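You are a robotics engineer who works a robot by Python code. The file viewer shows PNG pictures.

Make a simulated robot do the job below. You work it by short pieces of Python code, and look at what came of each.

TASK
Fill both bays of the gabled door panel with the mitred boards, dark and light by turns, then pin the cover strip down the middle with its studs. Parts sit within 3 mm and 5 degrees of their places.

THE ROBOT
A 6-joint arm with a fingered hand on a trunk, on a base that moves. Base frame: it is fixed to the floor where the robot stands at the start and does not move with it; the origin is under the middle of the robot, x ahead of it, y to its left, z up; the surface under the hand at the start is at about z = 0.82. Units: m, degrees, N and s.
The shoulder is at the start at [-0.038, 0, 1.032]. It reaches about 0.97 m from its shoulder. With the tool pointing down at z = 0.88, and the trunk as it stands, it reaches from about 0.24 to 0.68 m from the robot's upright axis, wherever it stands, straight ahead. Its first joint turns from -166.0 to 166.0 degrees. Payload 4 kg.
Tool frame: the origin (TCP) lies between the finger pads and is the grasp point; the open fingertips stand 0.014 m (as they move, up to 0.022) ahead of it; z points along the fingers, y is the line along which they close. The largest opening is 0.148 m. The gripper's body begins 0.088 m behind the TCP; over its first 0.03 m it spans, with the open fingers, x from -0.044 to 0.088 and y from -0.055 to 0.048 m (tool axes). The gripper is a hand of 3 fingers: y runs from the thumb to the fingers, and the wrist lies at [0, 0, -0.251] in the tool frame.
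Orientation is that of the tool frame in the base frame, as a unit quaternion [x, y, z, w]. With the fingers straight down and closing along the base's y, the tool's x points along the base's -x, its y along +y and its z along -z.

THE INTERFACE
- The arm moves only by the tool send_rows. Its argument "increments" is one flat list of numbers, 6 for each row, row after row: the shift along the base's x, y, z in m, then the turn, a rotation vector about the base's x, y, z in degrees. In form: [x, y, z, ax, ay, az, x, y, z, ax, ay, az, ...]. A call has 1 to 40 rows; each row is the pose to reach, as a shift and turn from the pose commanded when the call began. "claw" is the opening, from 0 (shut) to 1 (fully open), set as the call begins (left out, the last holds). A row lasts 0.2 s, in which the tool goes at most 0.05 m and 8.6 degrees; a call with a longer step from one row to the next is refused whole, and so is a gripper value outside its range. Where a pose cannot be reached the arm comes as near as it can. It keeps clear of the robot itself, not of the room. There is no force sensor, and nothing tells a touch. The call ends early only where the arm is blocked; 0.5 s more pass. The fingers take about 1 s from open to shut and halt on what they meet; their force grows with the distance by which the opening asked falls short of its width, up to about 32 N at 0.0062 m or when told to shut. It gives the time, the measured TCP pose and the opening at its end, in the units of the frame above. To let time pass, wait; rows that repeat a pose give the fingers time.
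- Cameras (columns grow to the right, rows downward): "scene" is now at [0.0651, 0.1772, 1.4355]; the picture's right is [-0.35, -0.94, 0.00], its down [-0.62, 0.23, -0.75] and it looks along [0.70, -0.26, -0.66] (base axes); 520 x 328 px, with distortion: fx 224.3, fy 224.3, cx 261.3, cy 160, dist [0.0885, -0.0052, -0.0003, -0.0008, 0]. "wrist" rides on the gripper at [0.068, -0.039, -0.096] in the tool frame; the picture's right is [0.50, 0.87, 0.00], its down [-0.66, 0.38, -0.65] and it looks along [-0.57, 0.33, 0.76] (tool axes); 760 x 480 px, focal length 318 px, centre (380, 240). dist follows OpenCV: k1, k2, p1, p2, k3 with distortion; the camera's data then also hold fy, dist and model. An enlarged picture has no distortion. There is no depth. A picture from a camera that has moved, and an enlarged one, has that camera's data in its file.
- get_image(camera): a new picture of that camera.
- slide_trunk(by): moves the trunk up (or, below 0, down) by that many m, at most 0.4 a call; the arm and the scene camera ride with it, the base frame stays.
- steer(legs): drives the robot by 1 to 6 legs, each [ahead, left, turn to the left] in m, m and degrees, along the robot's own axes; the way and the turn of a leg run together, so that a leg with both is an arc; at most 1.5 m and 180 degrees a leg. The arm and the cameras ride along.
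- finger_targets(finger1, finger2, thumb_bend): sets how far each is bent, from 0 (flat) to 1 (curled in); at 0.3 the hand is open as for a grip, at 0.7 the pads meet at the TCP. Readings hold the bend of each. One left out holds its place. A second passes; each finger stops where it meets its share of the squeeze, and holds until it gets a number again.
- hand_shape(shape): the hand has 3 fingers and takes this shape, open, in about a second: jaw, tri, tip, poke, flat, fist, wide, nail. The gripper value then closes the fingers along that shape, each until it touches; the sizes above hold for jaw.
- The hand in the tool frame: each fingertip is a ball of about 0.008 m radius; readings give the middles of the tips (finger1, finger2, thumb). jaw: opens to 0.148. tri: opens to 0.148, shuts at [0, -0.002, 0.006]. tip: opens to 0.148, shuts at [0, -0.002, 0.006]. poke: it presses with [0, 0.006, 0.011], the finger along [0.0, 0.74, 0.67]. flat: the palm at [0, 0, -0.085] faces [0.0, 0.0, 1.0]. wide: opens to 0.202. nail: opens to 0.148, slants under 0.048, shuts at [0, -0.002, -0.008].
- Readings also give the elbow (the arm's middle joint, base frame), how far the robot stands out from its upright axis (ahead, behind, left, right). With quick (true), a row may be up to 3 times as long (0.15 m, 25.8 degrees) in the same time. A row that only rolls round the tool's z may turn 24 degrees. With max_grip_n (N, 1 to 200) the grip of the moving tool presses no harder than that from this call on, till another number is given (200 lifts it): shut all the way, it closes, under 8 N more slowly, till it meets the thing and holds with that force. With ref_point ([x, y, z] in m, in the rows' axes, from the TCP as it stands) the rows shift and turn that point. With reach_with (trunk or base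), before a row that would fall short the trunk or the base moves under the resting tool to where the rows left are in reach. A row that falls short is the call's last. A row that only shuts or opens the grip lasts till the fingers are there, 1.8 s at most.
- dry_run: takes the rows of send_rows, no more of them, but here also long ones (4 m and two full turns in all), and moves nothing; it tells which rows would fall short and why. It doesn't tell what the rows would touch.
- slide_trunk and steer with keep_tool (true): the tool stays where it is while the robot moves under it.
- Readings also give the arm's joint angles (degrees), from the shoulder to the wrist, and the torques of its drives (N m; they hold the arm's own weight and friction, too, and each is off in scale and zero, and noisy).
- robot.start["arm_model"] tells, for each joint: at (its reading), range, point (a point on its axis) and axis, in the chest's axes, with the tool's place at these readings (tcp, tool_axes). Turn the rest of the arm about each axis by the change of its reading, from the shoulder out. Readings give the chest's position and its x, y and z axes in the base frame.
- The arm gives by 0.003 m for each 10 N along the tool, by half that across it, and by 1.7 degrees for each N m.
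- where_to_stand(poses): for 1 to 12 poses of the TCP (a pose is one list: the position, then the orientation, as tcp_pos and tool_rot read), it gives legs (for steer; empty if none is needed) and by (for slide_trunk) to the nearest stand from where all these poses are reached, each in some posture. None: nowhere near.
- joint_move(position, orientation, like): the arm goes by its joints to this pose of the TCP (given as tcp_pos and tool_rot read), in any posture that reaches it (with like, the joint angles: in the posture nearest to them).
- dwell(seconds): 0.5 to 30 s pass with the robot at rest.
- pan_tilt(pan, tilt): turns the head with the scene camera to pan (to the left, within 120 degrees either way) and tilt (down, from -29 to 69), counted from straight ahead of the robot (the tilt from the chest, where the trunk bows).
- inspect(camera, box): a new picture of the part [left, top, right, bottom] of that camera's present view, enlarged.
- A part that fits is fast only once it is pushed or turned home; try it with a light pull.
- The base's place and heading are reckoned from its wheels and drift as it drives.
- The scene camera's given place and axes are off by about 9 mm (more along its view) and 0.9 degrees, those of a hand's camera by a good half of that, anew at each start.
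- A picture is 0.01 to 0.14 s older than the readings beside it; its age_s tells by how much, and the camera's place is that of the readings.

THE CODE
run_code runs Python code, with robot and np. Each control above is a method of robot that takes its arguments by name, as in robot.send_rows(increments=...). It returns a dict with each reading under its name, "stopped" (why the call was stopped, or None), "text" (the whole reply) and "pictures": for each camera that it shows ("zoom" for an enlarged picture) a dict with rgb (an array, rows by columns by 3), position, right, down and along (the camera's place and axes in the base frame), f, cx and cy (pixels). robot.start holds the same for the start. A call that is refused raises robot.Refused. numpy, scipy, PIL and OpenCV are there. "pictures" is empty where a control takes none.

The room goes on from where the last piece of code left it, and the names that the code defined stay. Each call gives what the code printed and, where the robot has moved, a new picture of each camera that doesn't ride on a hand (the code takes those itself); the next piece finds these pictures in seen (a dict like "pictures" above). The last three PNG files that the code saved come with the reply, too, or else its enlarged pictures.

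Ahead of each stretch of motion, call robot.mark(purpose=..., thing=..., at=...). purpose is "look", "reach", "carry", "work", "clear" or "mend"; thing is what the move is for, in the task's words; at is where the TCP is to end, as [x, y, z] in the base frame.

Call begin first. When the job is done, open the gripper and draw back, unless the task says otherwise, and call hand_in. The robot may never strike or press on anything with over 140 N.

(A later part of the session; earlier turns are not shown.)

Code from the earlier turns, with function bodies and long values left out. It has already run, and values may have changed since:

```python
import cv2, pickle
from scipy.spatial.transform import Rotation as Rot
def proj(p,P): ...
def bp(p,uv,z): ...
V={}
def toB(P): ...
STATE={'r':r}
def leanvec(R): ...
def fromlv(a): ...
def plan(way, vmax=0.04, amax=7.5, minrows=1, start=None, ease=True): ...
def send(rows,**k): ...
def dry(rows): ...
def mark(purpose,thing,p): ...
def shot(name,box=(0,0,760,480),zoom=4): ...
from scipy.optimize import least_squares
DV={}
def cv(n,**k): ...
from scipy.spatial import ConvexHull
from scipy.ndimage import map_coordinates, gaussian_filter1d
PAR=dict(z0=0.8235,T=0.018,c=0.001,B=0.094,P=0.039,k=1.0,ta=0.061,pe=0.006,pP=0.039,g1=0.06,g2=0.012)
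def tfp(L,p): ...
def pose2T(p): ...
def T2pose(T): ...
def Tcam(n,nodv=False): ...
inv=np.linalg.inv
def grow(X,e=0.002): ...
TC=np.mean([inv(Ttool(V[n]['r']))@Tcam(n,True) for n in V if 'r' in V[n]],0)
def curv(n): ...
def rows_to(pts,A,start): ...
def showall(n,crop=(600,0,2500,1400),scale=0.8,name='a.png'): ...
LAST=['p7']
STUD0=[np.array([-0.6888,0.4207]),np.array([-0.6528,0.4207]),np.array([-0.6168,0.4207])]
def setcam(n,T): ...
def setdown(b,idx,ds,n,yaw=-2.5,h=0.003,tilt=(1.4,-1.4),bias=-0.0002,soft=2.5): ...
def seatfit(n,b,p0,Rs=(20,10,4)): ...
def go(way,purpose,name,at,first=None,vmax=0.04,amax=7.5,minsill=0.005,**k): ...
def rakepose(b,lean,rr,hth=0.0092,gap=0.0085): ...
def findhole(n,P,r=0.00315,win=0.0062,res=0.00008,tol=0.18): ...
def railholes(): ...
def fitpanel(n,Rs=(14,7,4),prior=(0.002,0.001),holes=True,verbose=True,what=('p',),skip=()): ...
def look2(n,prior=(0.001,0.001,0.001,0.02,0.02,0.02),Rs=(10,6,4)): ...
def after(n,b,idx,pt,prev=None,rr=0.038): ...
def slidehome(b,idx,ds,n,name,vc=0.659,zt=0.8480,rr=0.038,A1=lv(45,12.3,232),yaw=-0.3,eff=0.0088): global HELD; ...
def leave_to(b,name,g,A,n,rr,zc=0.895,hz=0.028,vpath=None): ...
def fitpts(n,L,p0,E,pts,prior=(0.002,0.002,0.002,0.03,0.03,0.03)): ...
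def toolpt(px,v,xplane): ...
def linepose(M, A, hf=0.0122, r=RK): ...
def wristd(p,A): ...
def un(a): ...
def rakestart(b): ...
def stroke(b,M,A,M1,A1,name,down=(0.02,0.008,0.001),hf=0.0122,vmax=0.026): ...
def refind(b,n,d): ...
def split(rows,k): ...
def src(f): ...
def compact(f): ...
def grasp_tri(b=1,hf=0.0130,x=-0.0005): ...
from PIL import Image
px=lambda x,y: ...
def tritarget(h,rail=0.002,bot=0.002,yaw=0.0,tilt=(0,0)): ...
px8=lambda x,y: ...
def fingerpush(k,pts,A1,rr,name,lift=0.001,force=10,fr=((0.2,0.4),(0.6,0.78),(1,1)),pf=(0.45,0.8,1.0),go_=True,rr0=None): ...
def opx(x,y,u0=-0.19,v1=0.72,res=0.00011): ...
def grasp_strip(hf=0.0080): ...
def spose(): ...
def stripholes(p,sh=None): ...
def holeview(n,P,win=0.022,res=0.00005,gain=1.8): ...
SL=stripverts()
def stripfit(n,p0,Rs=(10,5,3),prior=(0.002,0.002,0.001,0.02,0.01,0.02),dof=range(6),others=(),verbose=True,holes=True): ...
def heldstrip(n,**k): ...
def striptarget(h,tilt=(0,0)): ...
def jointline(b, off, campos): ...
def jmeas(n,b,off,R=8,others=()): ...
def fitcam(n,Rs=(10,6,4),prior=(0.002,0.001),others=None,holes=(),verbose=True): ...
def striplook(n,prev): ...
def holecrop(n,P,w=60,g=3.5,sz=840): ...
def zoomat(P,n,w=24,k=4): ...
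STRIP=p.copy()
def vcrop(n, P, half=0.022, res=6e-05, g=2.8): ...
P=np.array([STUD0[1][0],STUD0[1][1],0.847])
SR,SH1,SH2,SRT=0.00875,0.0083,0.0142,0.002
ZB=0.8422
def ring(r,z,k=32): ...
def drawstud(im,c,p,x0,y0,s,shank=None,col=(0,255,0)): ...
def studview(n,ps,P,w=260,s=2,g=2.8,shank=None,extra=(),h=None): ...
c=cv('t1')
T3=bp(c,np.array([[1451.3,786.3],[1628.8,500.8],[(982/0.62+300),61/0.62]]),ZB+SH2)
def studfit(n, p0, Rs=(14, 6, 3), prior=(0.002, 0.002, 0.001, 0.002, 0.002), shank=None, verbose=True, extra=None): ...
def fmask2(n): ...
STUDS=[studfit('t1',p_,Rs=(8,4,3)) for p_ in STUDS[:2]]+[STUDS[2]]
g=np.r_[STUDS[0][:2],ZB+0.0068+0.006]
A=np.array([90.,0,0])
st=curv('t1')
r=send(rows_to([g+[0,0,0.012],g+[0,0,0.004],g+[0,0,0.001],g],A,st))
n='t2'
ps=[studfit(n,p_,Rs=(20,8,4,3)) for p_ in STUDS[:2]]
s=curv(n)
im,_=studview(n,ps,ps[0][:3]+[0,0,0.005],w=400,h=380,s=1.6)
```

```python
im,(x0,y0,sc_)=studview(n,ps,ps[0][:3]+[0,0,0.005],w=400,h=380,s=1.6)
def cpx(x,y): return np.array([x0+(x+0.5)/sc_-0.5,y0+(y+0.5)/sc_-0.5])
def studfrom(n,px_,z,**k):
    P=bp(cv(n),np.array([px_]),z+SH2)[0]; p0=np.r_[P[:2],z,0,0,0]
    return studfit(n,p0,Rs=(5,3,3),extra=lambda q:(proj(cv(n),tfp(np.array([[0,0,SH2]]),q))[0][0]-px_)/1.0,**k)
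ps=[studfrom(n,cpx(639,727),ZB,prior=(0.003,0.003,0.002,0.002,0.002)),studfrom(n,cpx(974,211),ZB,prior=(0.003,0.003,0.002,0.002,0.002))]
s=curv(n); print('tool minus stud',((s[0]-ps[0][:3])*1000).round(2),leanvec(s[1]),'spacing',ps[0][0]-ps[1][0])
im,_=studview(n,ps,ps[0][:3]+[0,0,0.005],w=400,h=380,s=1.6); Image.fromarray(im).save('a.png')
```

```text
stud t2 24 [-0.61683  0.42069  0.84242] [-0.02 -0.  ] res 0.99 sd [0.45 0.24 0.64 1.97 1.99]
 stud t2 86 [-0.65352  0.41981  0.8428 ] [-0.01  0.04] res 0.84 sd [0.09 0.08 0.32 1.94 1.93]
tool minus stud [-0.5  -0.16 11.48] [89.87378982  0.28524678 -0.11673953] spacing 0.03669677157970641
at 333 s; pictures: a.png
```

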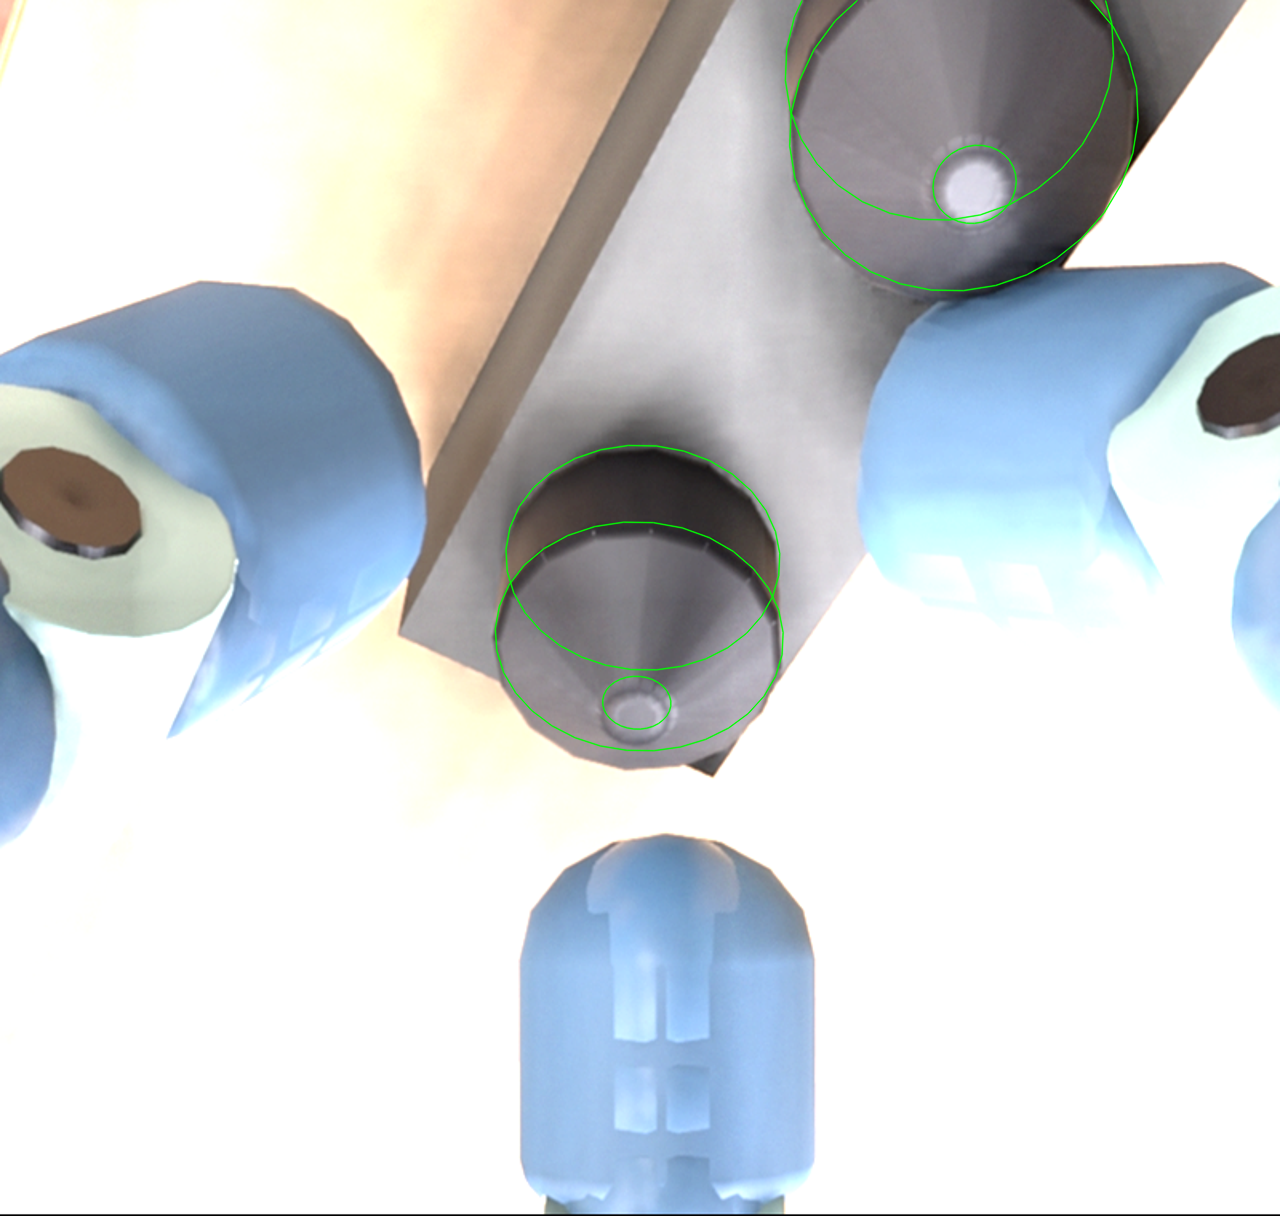

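```python
def studview(n,ps,P,w=260,s=2,g=2.8,shank=None,extra=(),h=None):
    c=cv(n); h=h or w; uv=proj(c,np.array([P]))[0][0].astype(int); x0,y0=uv[0]-w,uv[1]-h
    im=np.array(Image.fromarray(V[n]['rgb']).crop((x0,y0,x0+2*w,y0+2*h))).astype(float); im=np.clip(255*(im/255*g)**0.9,0,255).astype(np.uint8); im=np.array(Image.fromarray(im).resize((int(2*w*s),int(2*h*s)),Image.BICUBIC))
    for p in ps: drawstud(im,c,p,x0,y0,s,shank)
    for X,col in extra:
        uv=(proj(c,X)[0]+0.5-[x0,y0])*s-0.5; cv2.polylines(im,[(uv*16).astype(np.int32)],True,col,1,cv2.LINE_AA,4)
    return im,(x0,y0,s)
print(V['t2']['rgb'].shape)
ps=[studfit(n,p_,Rs=(20,8,4,3),prior=(0.003,0.003,0.003,0.002,0.002)) for p_ in STUDS[:2]]
s=curv(n); print('tool minus stud',((s[0]-ps[0][:3])*1000).round(2),leanvec(s[1]),'spacing',ps[0][0]-ps[1][0])
im,_=studview(n,ps,ps[0][:3]+[0,0,0.005],w=400,h=380,s=1.6); Image.fromarray(im).save('a.png')
```

```text
(1200, 1520, 3)
 stud t2 62 [-0.61736  0.42028  0.84076] [-0.    0.01] res 0.46 sd [0.22 0.11 0.34 1.99 2.  ]
 stud t2 88 [-0.65314  0.42013  0.8412 ] [0.   0.01] res 0.62 sd [0.08 0.08 0.27 1.98 1.99]
tool minus stud [ 0.04  0.26 13.15] [89.87378982  0.28524678 -0.11673953] spacing 0.03578553316685351
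at 333 s; pictures: a.png
```

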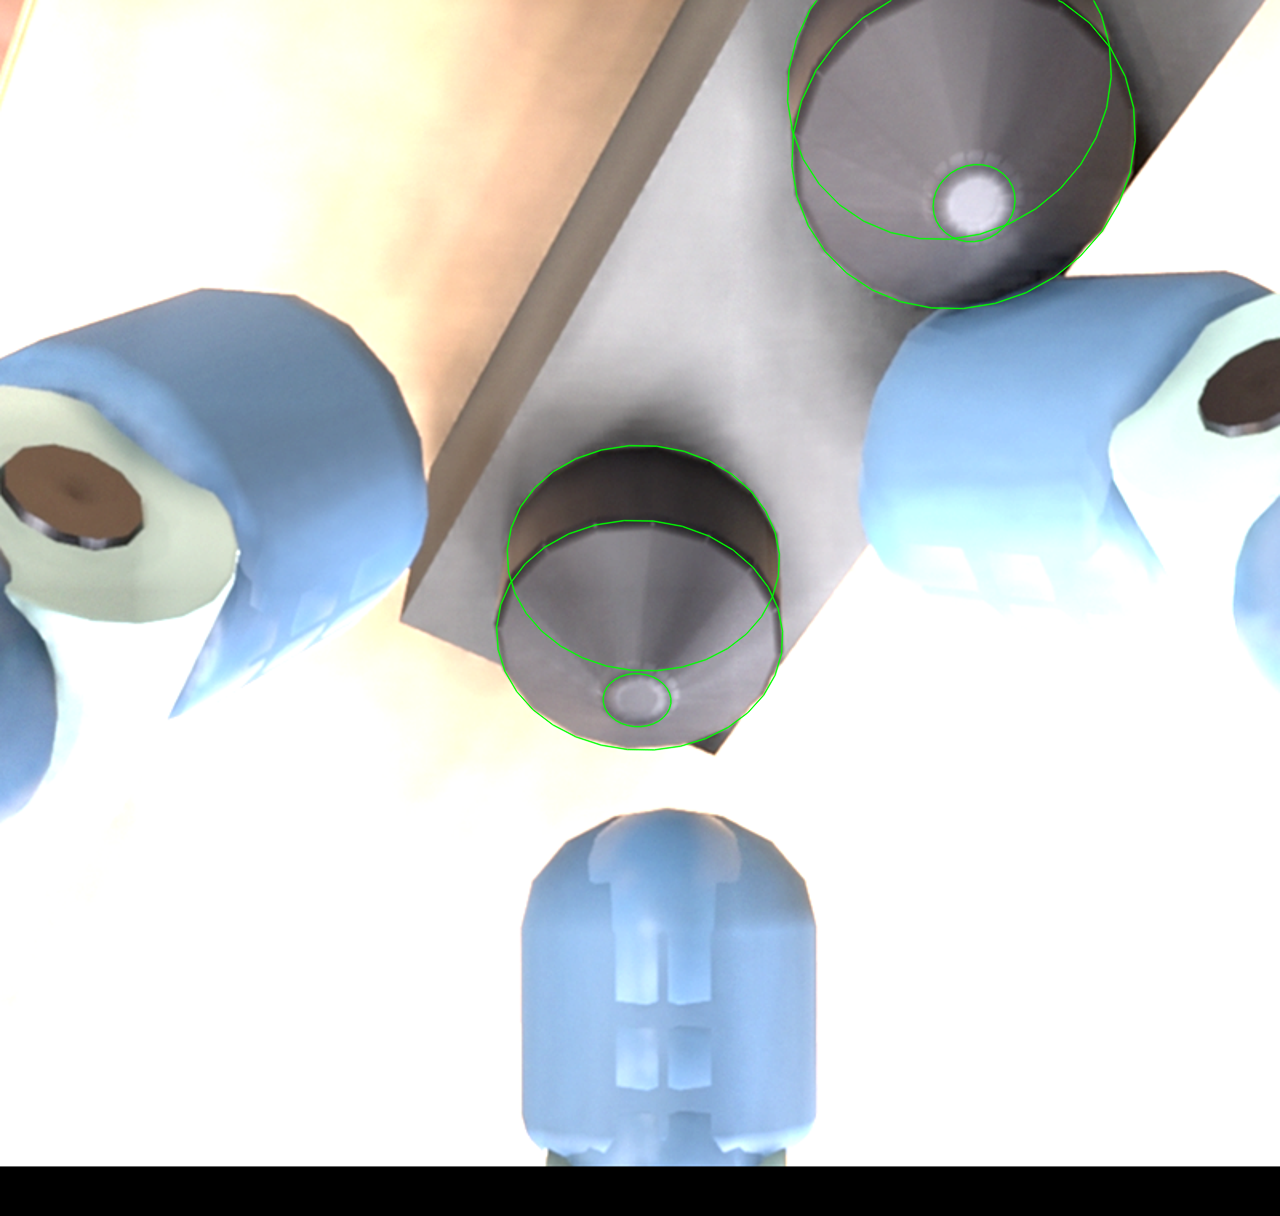

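```python
r=send([np.r_[toB([0,-0.0002,-0.0009]),0,0,0]]*2,claw=0.0,max_grip_n=3); print(r['fingertips'],r['joint torques'])
r=send([[0]*6],claw=0.0); print(r['fingertips'],r['joint torques'])
n='t3'; shot(n,box=(190,0,570,330)); LAST[0]=n; DV[n]=DV['t1'].copy()
p1_=studfit(n,ps[1],Rs=(12,6,3),prior=(0.003,0.003,0.003,0.002,0.002))
p0_=studfit(n,ps[0],Rs=(12,6,3),prior=(0.002,0.002,0.001,0.03,0.03))
s=curv(n); print('tool minus stud',((s[0]-p0_[:3])*1000).round(2),leanvec(s[1]))
im,_=studview(n,[p0_,p1_],p0_[:3]+[0,0,0.005],w=400,h=380,s=1.6); Image.fromarray(im).save('a.png')
```

```text
t=334.8 uvz [-0.615   0.4203  0.8542] psi/lean/dir [8.9880e+01 2.6000e-01 3.1496e+02] gap 0.0144 j [45.4, 41.3, 0.0, 106.8, 8.5, 28.1, 38.6] stop None
[[0.012, 0.0086, 0.0064], [-0.0142, 0.0084, 0.0064], [-0.0005, -0.0138, 0.0066]] [0.97, -13.58, -0.2, -5.3, 0.01, -0.01, 0.01]
t=335.1 uvz [-0.6151  0.4203  0.8542] psi/lean/dir [8.9880e+01 2.6000e-01 3.1496e+02] gap 0.0139 j [45.4, 41.3, 0.0, 106.8, 8.5, 28.1, 38.6] stop None
[[0.012, 0.0086, 0.0064], [-0.0142, 0.0084, 0.0064], [-0.0005, -0.0138, 0.0066]] [1.1, -13.88, -0.2, -5.14, 0.02, -0.15, -0.04]
 stud t3 103 [-0.65206  0.41938  0.84142] [0.01 0.01] res 0.77 sd [0.07 0.08 0.23 1.99 1.98]
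 stud t3 21 [-0.6157   0.42039  0.8409 ] [0.1  0.26] res 0.4 sd [ 0.36  0.22  0.48 28.33 28.34]
tool minus stud [-0.54 -0.85 12.56] [89.83678612  0.25034712 -0.14737334]
at 335 s; pictures: scene, a.png
```

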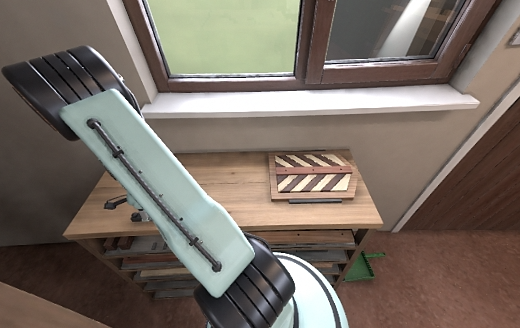

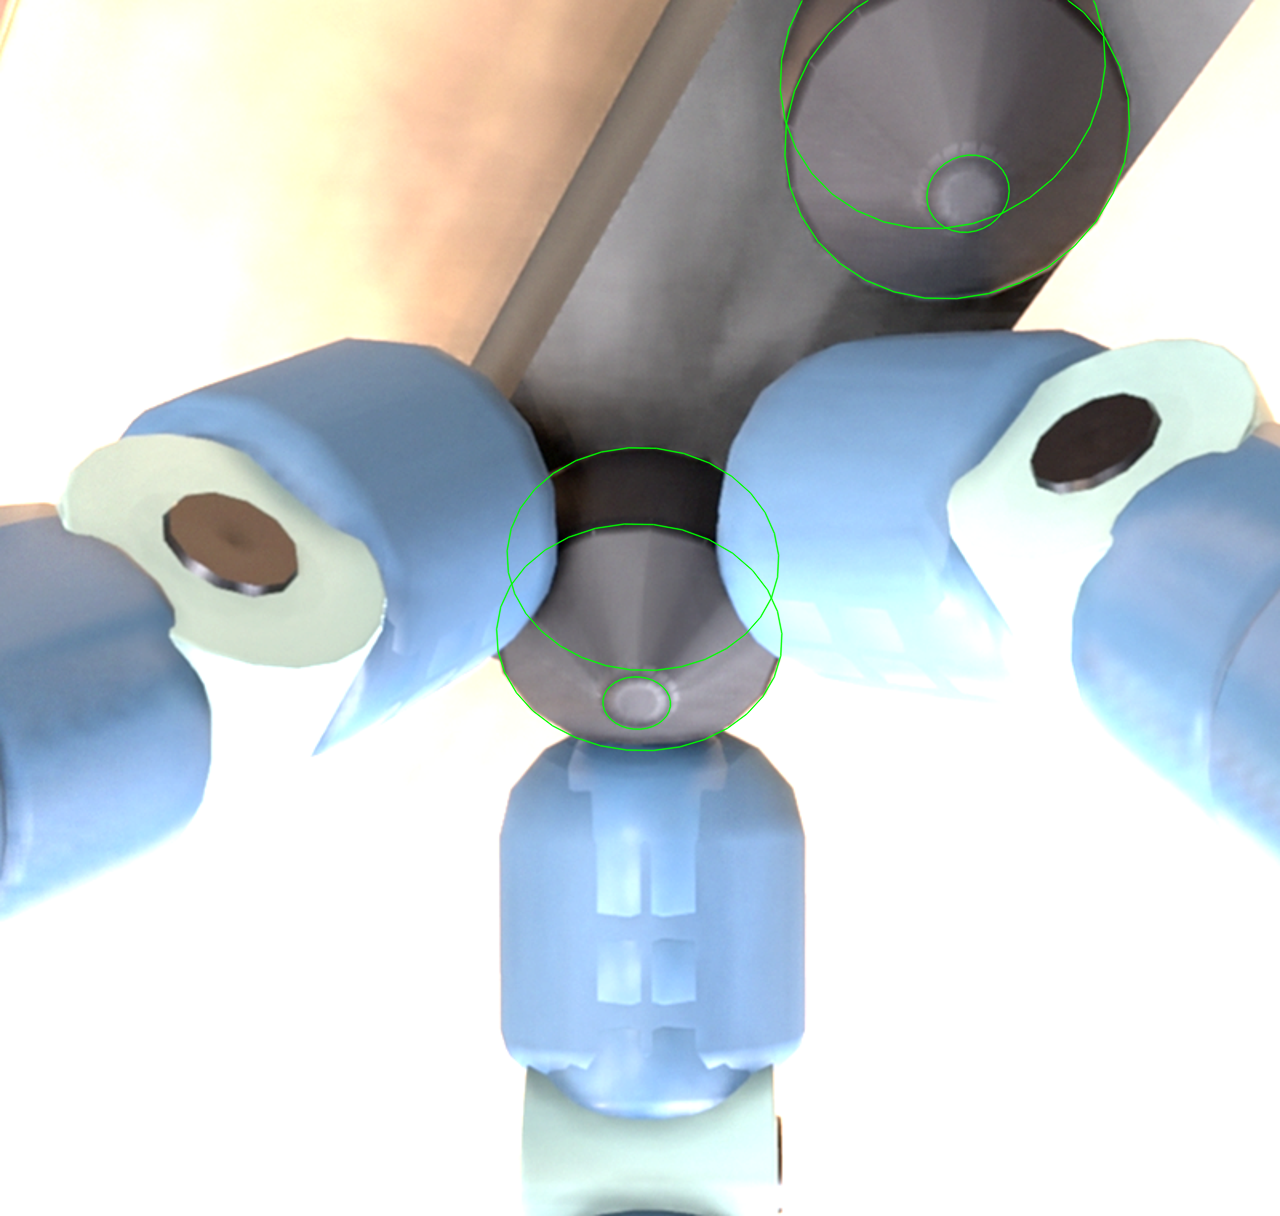

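```python
STUD={'T':inv(Tcam(n))@pose2T(p0_)}
mark('carry','stud',np.r_[railholes()[1][:2],0.872])
r=send([np.r_[toB([0,0,z]),0,0,0] for z in (0.003,0.009,0.016,0.024,0.032)]); print(r['fingertips'],r['joint torques'])
n='t4'; shot(n,box=(190,0,570,330)); LAST[0]=n; DV[n]=DV['t1'].copy()
p0_=studfit(n,T2pose(Tcam(n)@STUD['T']),Rs=(12,6,3),prior=(0.002,0.002,0.001,0.03,0.03))
s=curv(n); print('tool minus stud',((s[0]-p0_[:3])*1000).round(2),leanvec(s[1]))
im,_=studview(n,[p0_],p0_[:3]+[0,0,-0.004],w=300,h=300,s=2.2,shank=(0.003,0.017),g=3.5); Image.fromarray(im).save('a.png')
```

```text
t=336.5 uvz [-0.6142  0.4202  0.8867] psi/lean/dir [ 89.88   0.41 307.83] gap 0.0139 j [45.7, 37.3, 0.0, 107.4, 7.7, 31.4, 39.2] stop None
[[0.012, 0.0086, 0.0064], [-0.0142, 0.0084, 0.0064], [-0.0005, -0.0138, 0.0066]] [1.0, -13.17, -0.17, -5.57, -0.03, 0.09, 0.05]
 stud t4 22 [-0.61541  0.4212   0.87334] [0.24 0.89] res 0.54 sd [ 0.36  0.21  0.48 28.14 28.6 ]
tool minus stud [-0.54 -1.09 12.95] [89.82601915  0.22963731 -0.29774294]
at 337 s; pictures: scene, a.png
```

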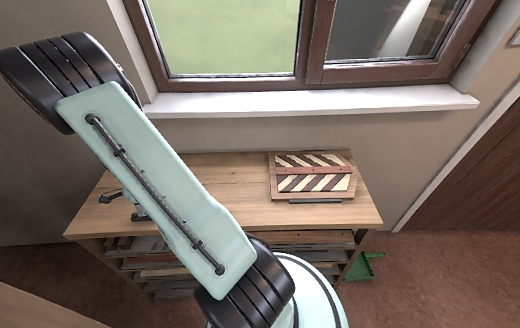

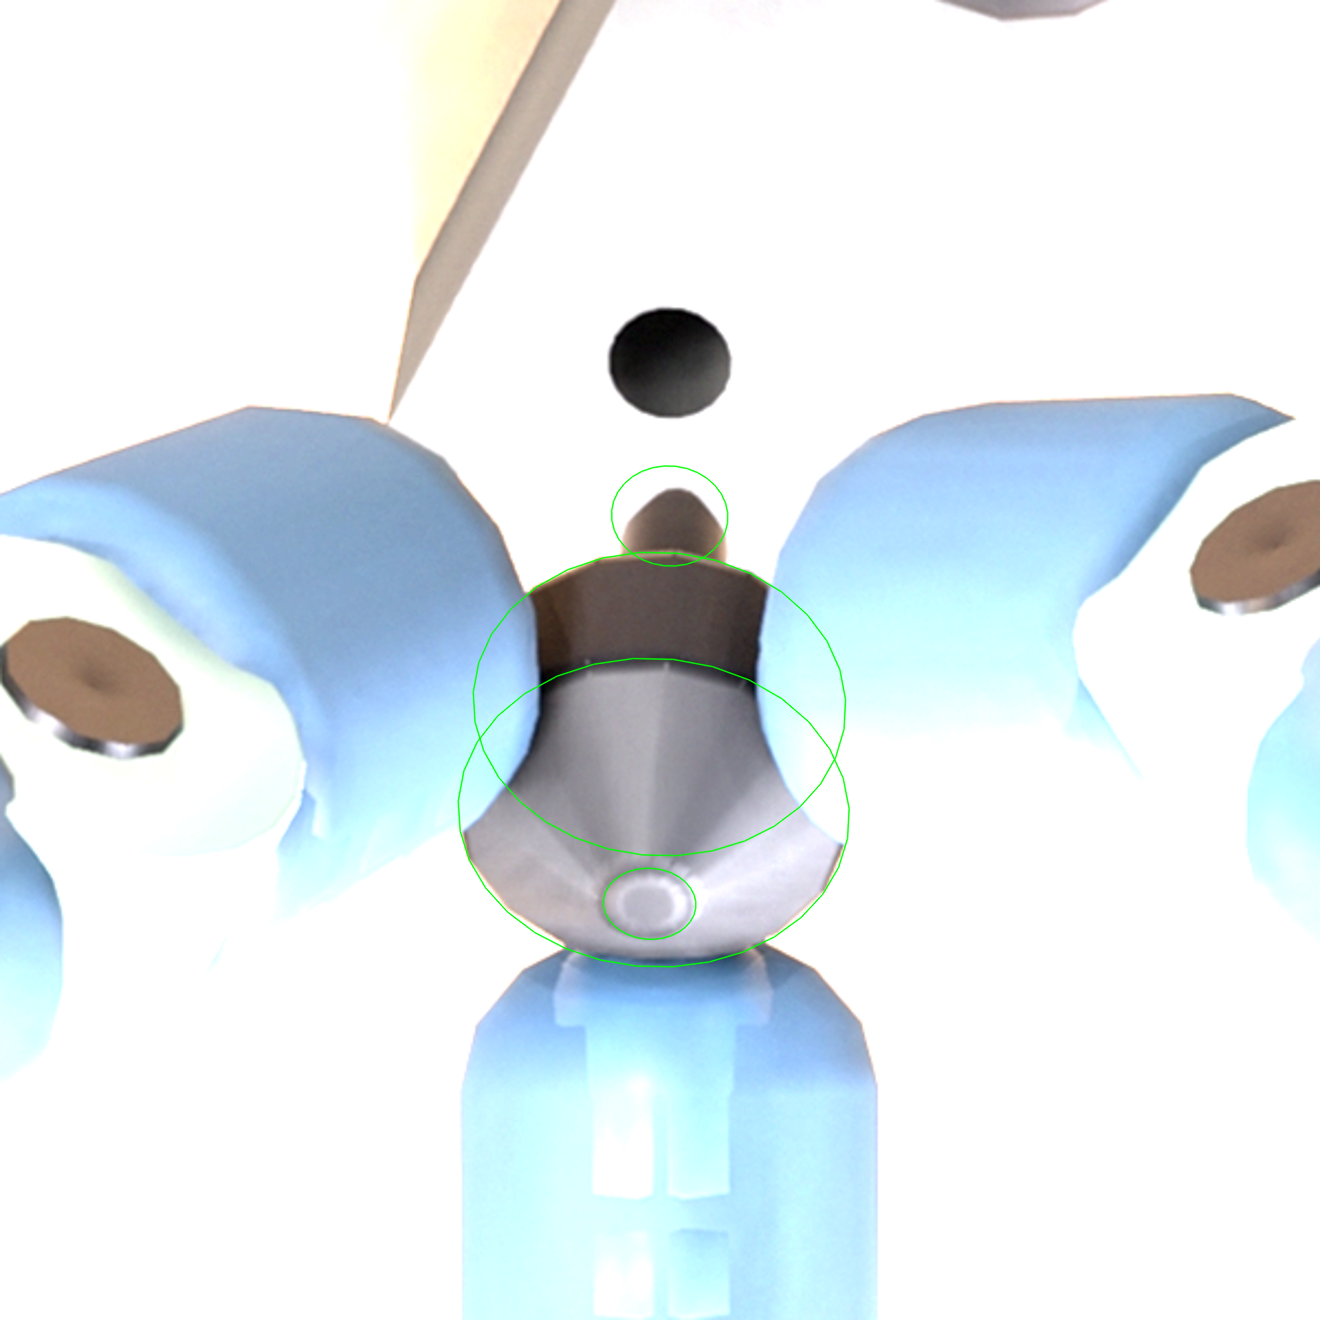

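```python
SLEN=0.0178; TIPR=0.0011
def findtip(n,p,R=26):
    # far silhouette of the shank's point: returns the pixel of the tip's centre
    c=cv(n); X=tfp(np.array([[0,0,-SLEN],[0,0,-SLEN+0.005]]),p); uv,zc=proj(c,X); ax=uv[0]-uv[1]; ax/=np.linalg.norm(ax); lt=np.array([-ax[1],ax[0]])
    s=np.arange(-R,R,0.5); G=(uv[0]+s[:,None,None]*ax+s[None,:,None]*lt).astype(np.float32); im=cv2.remap(V[n]['rgb'],G[...,0],G[...,1],cv2.INTER_CUBIC).astype(float).sum(2)
    return im,uv[0],ax,lt,s
im,(x0,y0,sc_)=studview(n,[p0_],p0_[:3]+[0,0,-0.004],w=300,h=300,s=2.2)
tp=cpx(678,488+19); top_=cpx(649,904)
ex=lambda q:np.r_[(proj(cv(n),tfp(np.array([[0,0,-SLEN],[0,0,SH2]]),q))[0]-[tp,top_]).ravel()/1.0]
p0_=studfit(n,p0_,Rs=(4,3),prior=(0.002,0.002,0.001,0.04,0.04),extra=ex); STUD['T']=inv(Tcam(n))@pose2T(p0_); STUD['px']=(tp,top_)
ZTOP=PAR['zr']+PAR['sT']+0.0003
def studtool(P,h):
    # tool pose that puts the held stud upright with its point h over the strip's top at P, psi=90
    Ts=TC@STUD['T']; ax=Ts[:3,2]; R0=fromlv([90.,0,0]); v_=R0.apply(ax); rv=np.cross(v_,[0,0,1]); R1=Rot.from_rotvec(rv)*R0
    tipl=(Ts@np.r_[0,0,-SLEN,1])[:3]; return np.r_[P[:2],ZTOP+h]-R1.apply(tipl),leanvec(R1)
HOLES=stripholes(STRIP); p1,a1=studtool(HOLES[2],0.005); print(p1,a1)
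def carrystud(p1,a1,zc=0.903):
    st=curv(LAST[0]); p0=st[0]; a0=leanvec(st[1]); e=p1-p0; e[2]=0; e/=np.linalg.norm(e)
    way=[(np.r_[(p0+e*0.04)[:2],zc-0.004],a0+(a1-a0)*0.2),(np.r_[(p0+e*0.12)[:2],zc],a1),(np.r_[(p1-e*0.04)[:2],zc],a1),(p1,a1)]
    rows=plan(way,start=st); dr=dry(rows); assert dr['text'].startswith('every'),dr['text']
    r=send(rows,claw=0.0,max_grip_n=4); print(r['fingertips'],r['joint torques'])
mark('carry','stud',p1-[0,0,0.023]); carrystud(p1,a1)
n='t5'; shot(n); LAST[0]=n
PAR.update(su=-2.0); fitcam(n,Rs=(20,8,4),others=[grow(tfp(SL,STRIP))])
ps_=T2pose(Tcam(n)@STUD['T'])
im,_=studview(n,[ps_],ps_[:3]+[0,0,-0.008],w=300,h=300,s=2.2,shank=(TIPR,SLEN),g=2.0,extra=[(ring(0.0034,0)+HOLES[2],(0,255,255))]); Image.fromarray(im).save('a.png')
showall(n,crop=(0,0,3040,1920),scale=0.5,name='b.png')
```

```text
stud t4 23 [-0.61541  0.42135  0.87321] [0.86 1.47] res 0.54 sd [0.3  0.15 0.46 4.84 5.82]
[0.10038598 0.59966494 0.89475914] [90.         -1.2380817   0.55672562]
21 rows: every row is in reach
t=341.1 uvz [0.1024 0.6018 0.8936] psi/lean/dir [ 90.14   1.75 138.45] gap 0.0151 j [125.3, 61.5, 0.0, 67.9, 3.4, 54.0, -36.4] stop None
[[0.0137, 0.0077, 0.0064], [-0.0144, 0.0076, 0.0057], [-0.0005, -0.0138, 0.0066]] [1.15, -17.7, -0.32, -7.34, -0.07, -0.02, 0.04]
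t5 [ 1.72 -0.77  0.81 -0.87 -0.4  -0.91] sd [1.27 0.88 0.76 0.17 0.22 0.12] [('p32', [-0.0, -0.3]), ('p34', [-0.2, 0.5]), ('p38', [-0.1, 0.5]), ('p40', [-0.2, -0.6]), ('b10', [-0.2, -0.0]), ('b11', [0.2, 0.3])]
at 341 s; pictures: scene, a.png, b.png
```

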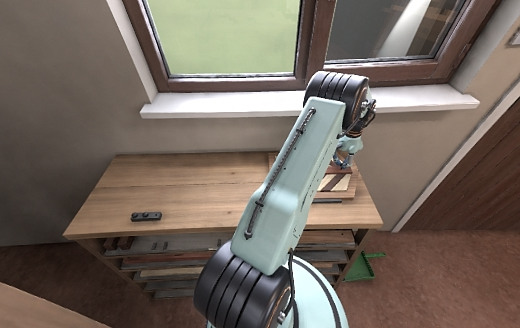

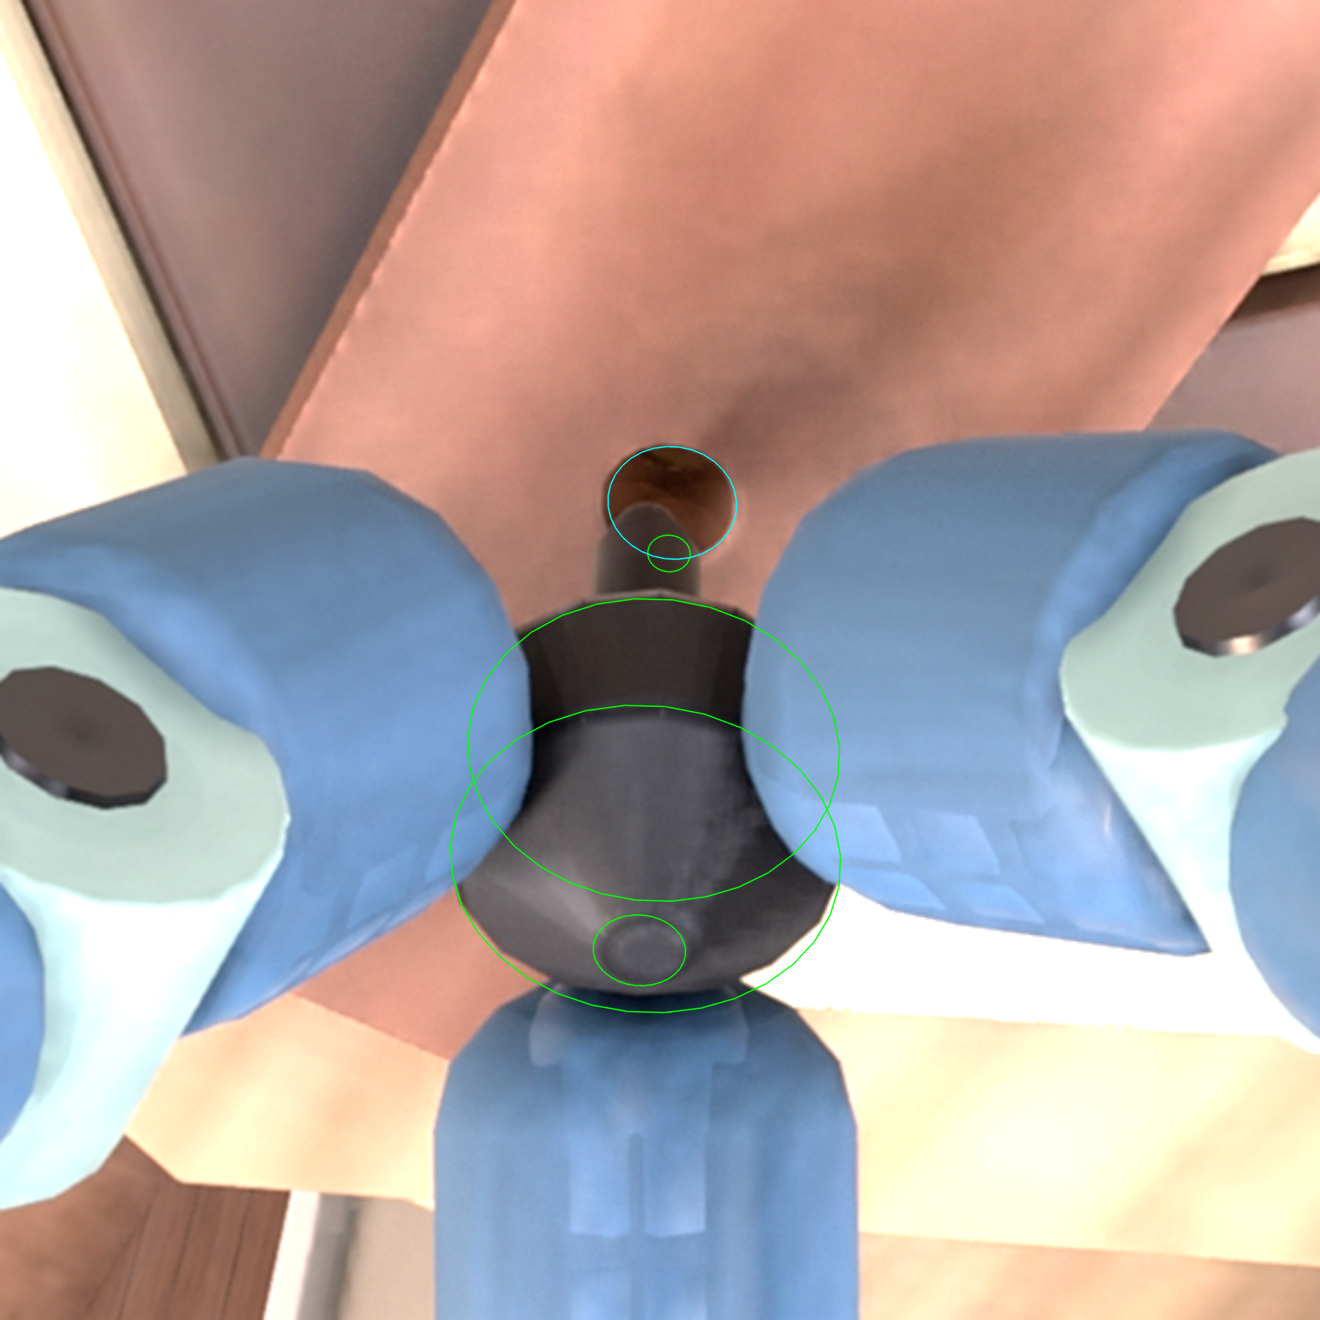

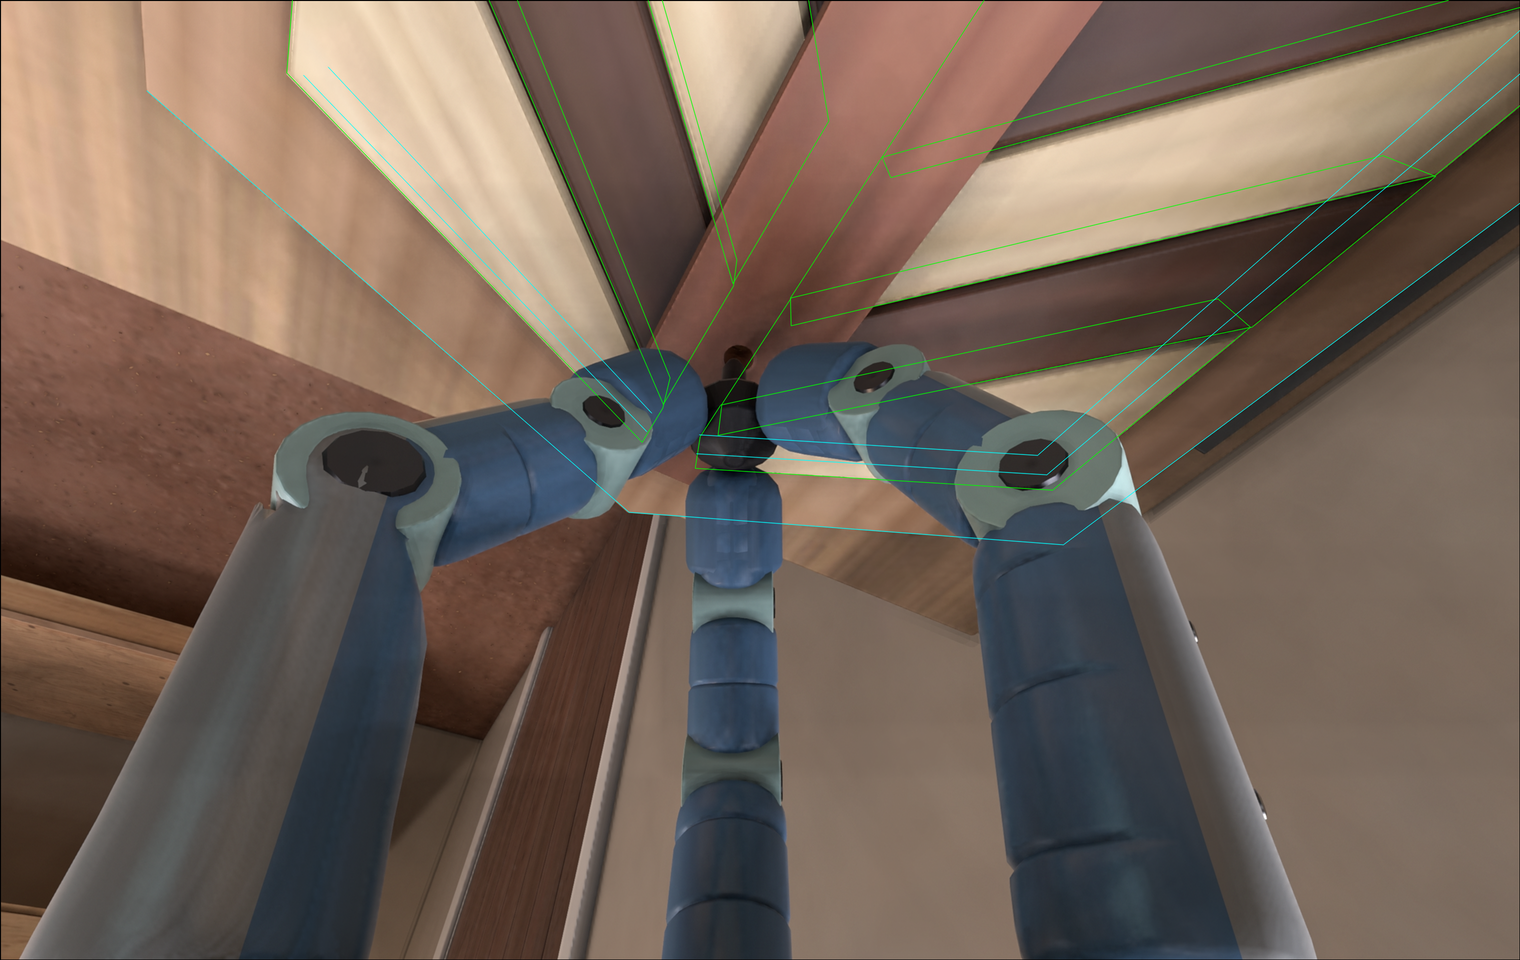

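```python
im,(x0,y0,sc_)=studview(n,[ps_],ps_[:3]+[0,0,-0.008],w=300,h=300,s=2.2)
def studpts(n,p0,tip,top_,prior=(0.002,0.002,0.001,0.1,0.1)):
    P=np.array([[0,0,-SLEN],[0,0,SH2]]); use=[i for i,x in enumerate((tip,top_)) if x is not None]; px_=np.array([x for x in (tip,top_) if x is not None])
    ex=lambda q:(proj(cv(n),tfp(P[use],q))[0]-px_).ravel()/1.0
    s_=least_squares(lambda x:np.r_[ex(np.r_[x,0]),(x-p0[:5])/np.array([0.001,0.001,0.0004,0.1,0.1])],p0[:5],x_scale=0.001)
    p=studfit(n,np.r_[s_.x,0],Rs=(6,4,3),prior=prior,extra=ex); STUD['T']=inv(Tcam(n))@pose2T(p); STUD['p']=p; return p
def noyaw(T):
    ax=T[:3,2]; rv=np.cross([0,0,1],ax); rv*=np.arcsin(np.linalg.norm(rv))/max(np.linalg.norm(rv),1e-12); return np.r_[T[:3,3],rv[:2],0]
p=studpts(n,noyaw(Tcam(n)@STUD['T']),cpx(650,521),cpx(645,951))
tip=tfp(np.array([[0,0,-SLEN]]),p)[0]; hole=bp(cv(n),np.array([cpx(669,502)]),ZTOP)[0]; print('tip',tip,'hole',hole,HOLES[2],railholes()[2])
s=curv(n); Tb=inv(pose2T(p))@Tcam(n)@inv(TC); print([(Tb@np.r_[t,1])[:3].round(4) for t in STATE['r']['fingertips']])
im,_=studview(n,[p],ps_[:3]+[0,0,-0.008],w=300,h=300,s=2.2,shank=(TIPR,SLEN),g=2.6,extra=[(ring(0.0034,0)+hole,(0,255,255))]); Image.fromarray(im).save('a.png')
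```

```text
stud t5 22 [0.1017  0.60081 0.88081] [-4.41  2.46] res 0.58 sd [0.3  0.14 0.45 5.01 5.97]
tip [0.10093759 0.59944214 0.86307708] hole [0.10171009 0.60075248 0.85888603] [0.1012583  0.60071964 0.85970094] [0.10126985 0.60150256 0.85002409]
[array([-0.0148,  0.0064,  0.0069]), array([0.0132, 0.0063, 0.0095]), array([-0.0005, -0.015 ,  0.0064])]
at 341 s; pictures: a.png
```

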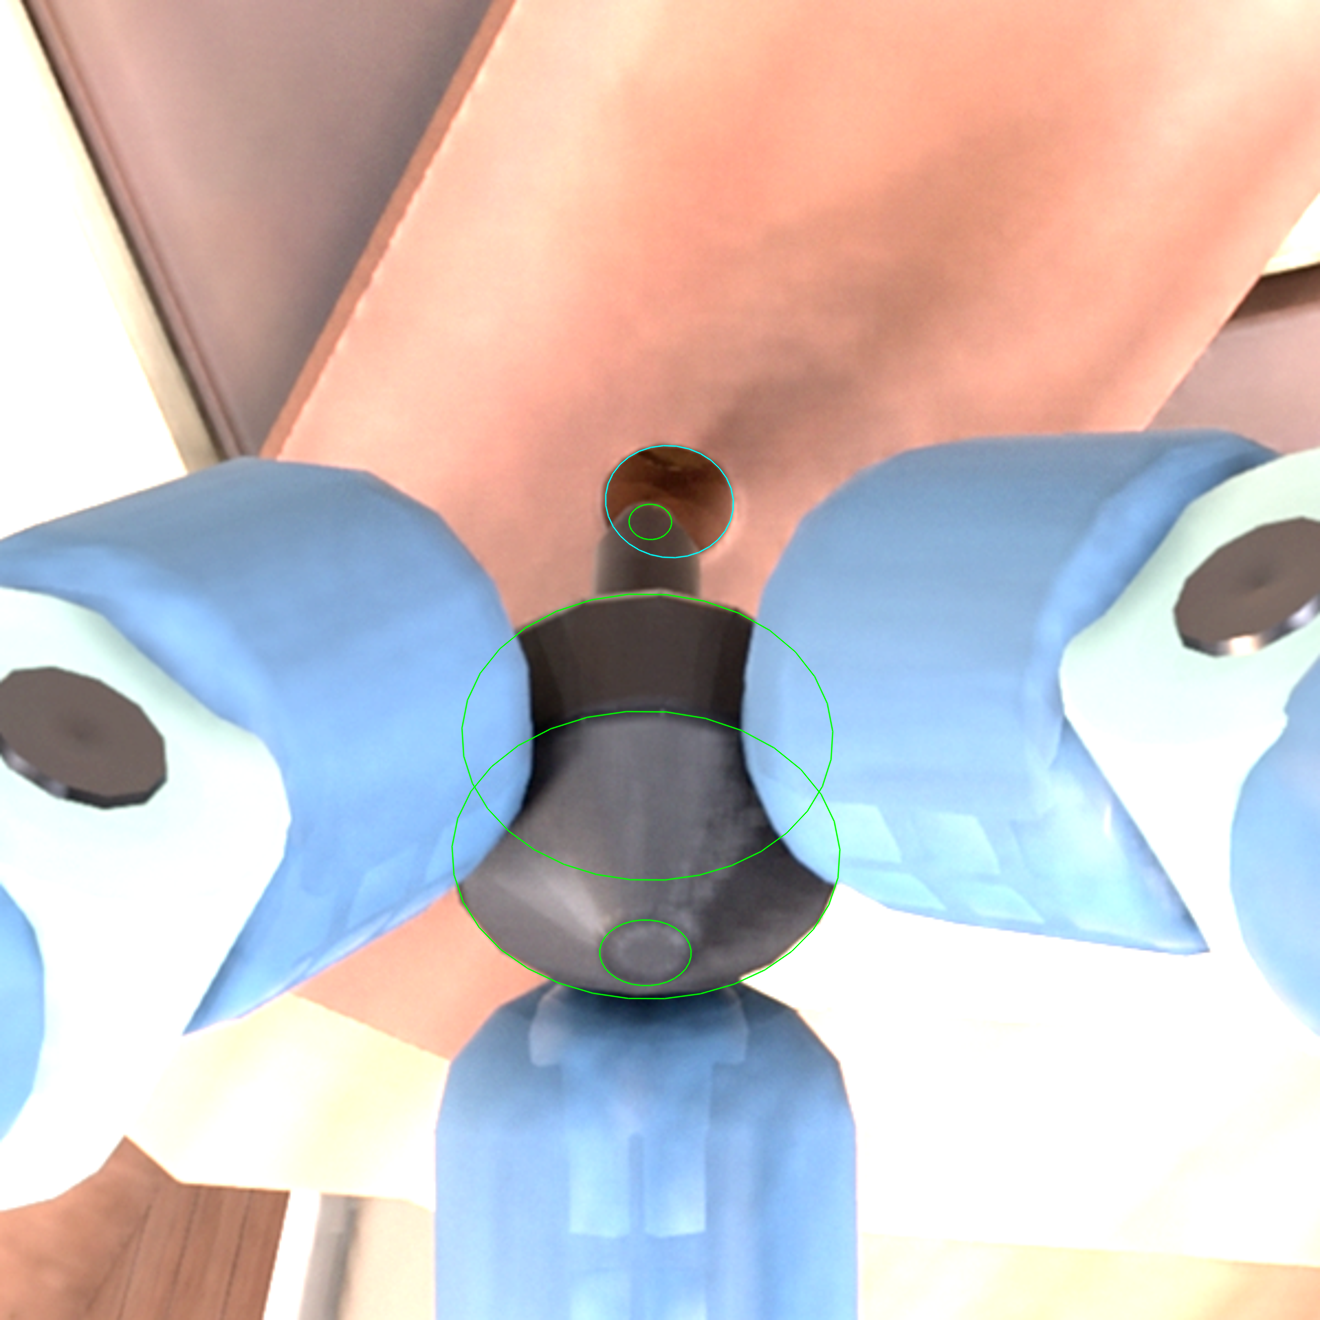

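```python
def studrows(n,P,hs):
    # rows that put the stud upright with its point at heights hs over the strip's top at P
    p=STUD['p']; Tt=Tcam(n)@inv(TC); Ts=pose2T(p); ax=Ts[:3,2]; rv=np.cross(ax,[0,0,1]); rv*=np.arcsin(np.linalg.norm(rv))/np.linalg.norm(rv)
    tip=(Ts@np.r_[0,0,-SLEN,1])[:3]; rows=[]
    for h,f in hs:
        R_=Rot.from_rotvec(rv*f); tg=np.r_[tip[:2]+(np.array(P[:2])-tip[:2])*min(1,f*1.3),ZTOP+h]
        rows.append(np.r_[toB(tg+R_.apply(Tt[:3,3]-tip)-Tt[:3,3]),toB(np.degrees(rv*f))])
    return np.array(rows)
P=np.array([0.1014,0.6012]); rows=studrows(n,P,[(0.0035,0.6),(0.002,1),(-0.001,1),(-0.006,1),(-0.011,1),(-0.0148,1)]); print(rows.round(4))
mark('work','stud',np.r_[P,ZTOP+0.013]); r=send(rows); print(r['fingertips'],r['joint torques'])
def studlook(n,prev,g=2.4):
    shot(n); LAST[0]=n; DV[n]=DV[prev].copy(); fitcam(n,Rs=(14,8,4),others=[grow(tfp(SL,STRIP))])
    p=studfit(n,noyaw(Tcam(n)@STUD['T']),Rs=(12,6,3),prior=(0.002,0.002,0.002,0.06,0.06)); STUD['p']=p; STUD['T']=inv(Tcam(n))@pose2T(p)
    Tb=inv(pose2T(p))@Tcam(n)@inv(TC); print('head over strip',round((p[2]-ZTOP)*1000,2),'tips',[(Tb@np.r_[t,1])[:3].round(4).tolist() for t in STATE['r']['fingertips']],'tcp',curv(n)[0].round(4))
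    im,k=studview(n,[p],p[:3]+[0,0,0.002],w=300,h=300,s=2.0,g=g); Image.fromarray(im).save('a.png'); return p,k
p,_=studlook('t6','t5')
```

```text
[[ 3.0000e-04  3.0000e-04 -7.0000e-04 -3.0016e+00 -4.0750e-01  0.0000e+00]
 [ 3.0000e-04  1.1000e-03 -2.3000e-03 -5.0027e+00 -6.7920e-01  0.0000e+00]
 [ 3.0000e-04  1.1000e-03 -5.3000e-03 -5.0027e+00 -6.7920e-01  0.0000e+00]
 [ 3.0000e-04  1.1000e-03 -1.0300e-02 -5.0027e+00 -6.7920e-01  0.0000e+00]
 [ 3.0000e-04  1.1000e-03 -1.5300e-02 -5.0027e+00 -6.7920e-01  0.0000e+00]
 [ 3.0000e-04  1.1000e-03 -1.9100e-02 -5.0027e+00 -6.7920e-01  0.0000e+00]]
t=342.8 uvz [0.1023 0.5994 0.8757] psi/lean/dir [ 90.03   5.08 223.29] gap 0.0129 j [125.5, 59.8, 0.0, 75.5, 5.1, 42.9, -38.0] stop None
[[0.0137, 0.0077, 0.0064], [-0.0132, 0.0078, 0.0059], [-0.0005, -0.0138, 0.0066]] [1.3, -16.28, -0.33, -6.83, -0.03, 0.19, 0.03]
t6 [ 0.56 -0.59  0.45 -0.89 -0.66  0.04] sd [1.16 0.88 0.66 0.13 0.18 0.12] [('p32', [-0.1, -0.3]), ('p34', [-0.5, 0.5]), ('p38', [0.0, 0.9]), ('p40', [0.2, -0.2]), ('b10', [-0.0, -0.2]), ('b11', [0.0, 0.3])]
 stud t6 16 [0.10148 0.60061 0.86152] [-0.75 -0.2 ] res 0.46 sd [ 0.6   0.42  0.66 53.13 43.44]
head over strip 2.64 tips [[-0.0142, 0.0059, 0.0072], [0.0126, 0.0059, 0.0093], [0.0, -0.0156, 0.0062]] tcp [0.1005 0.5985 0.8753]
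at 343 s; pictures: scene, a.png
```

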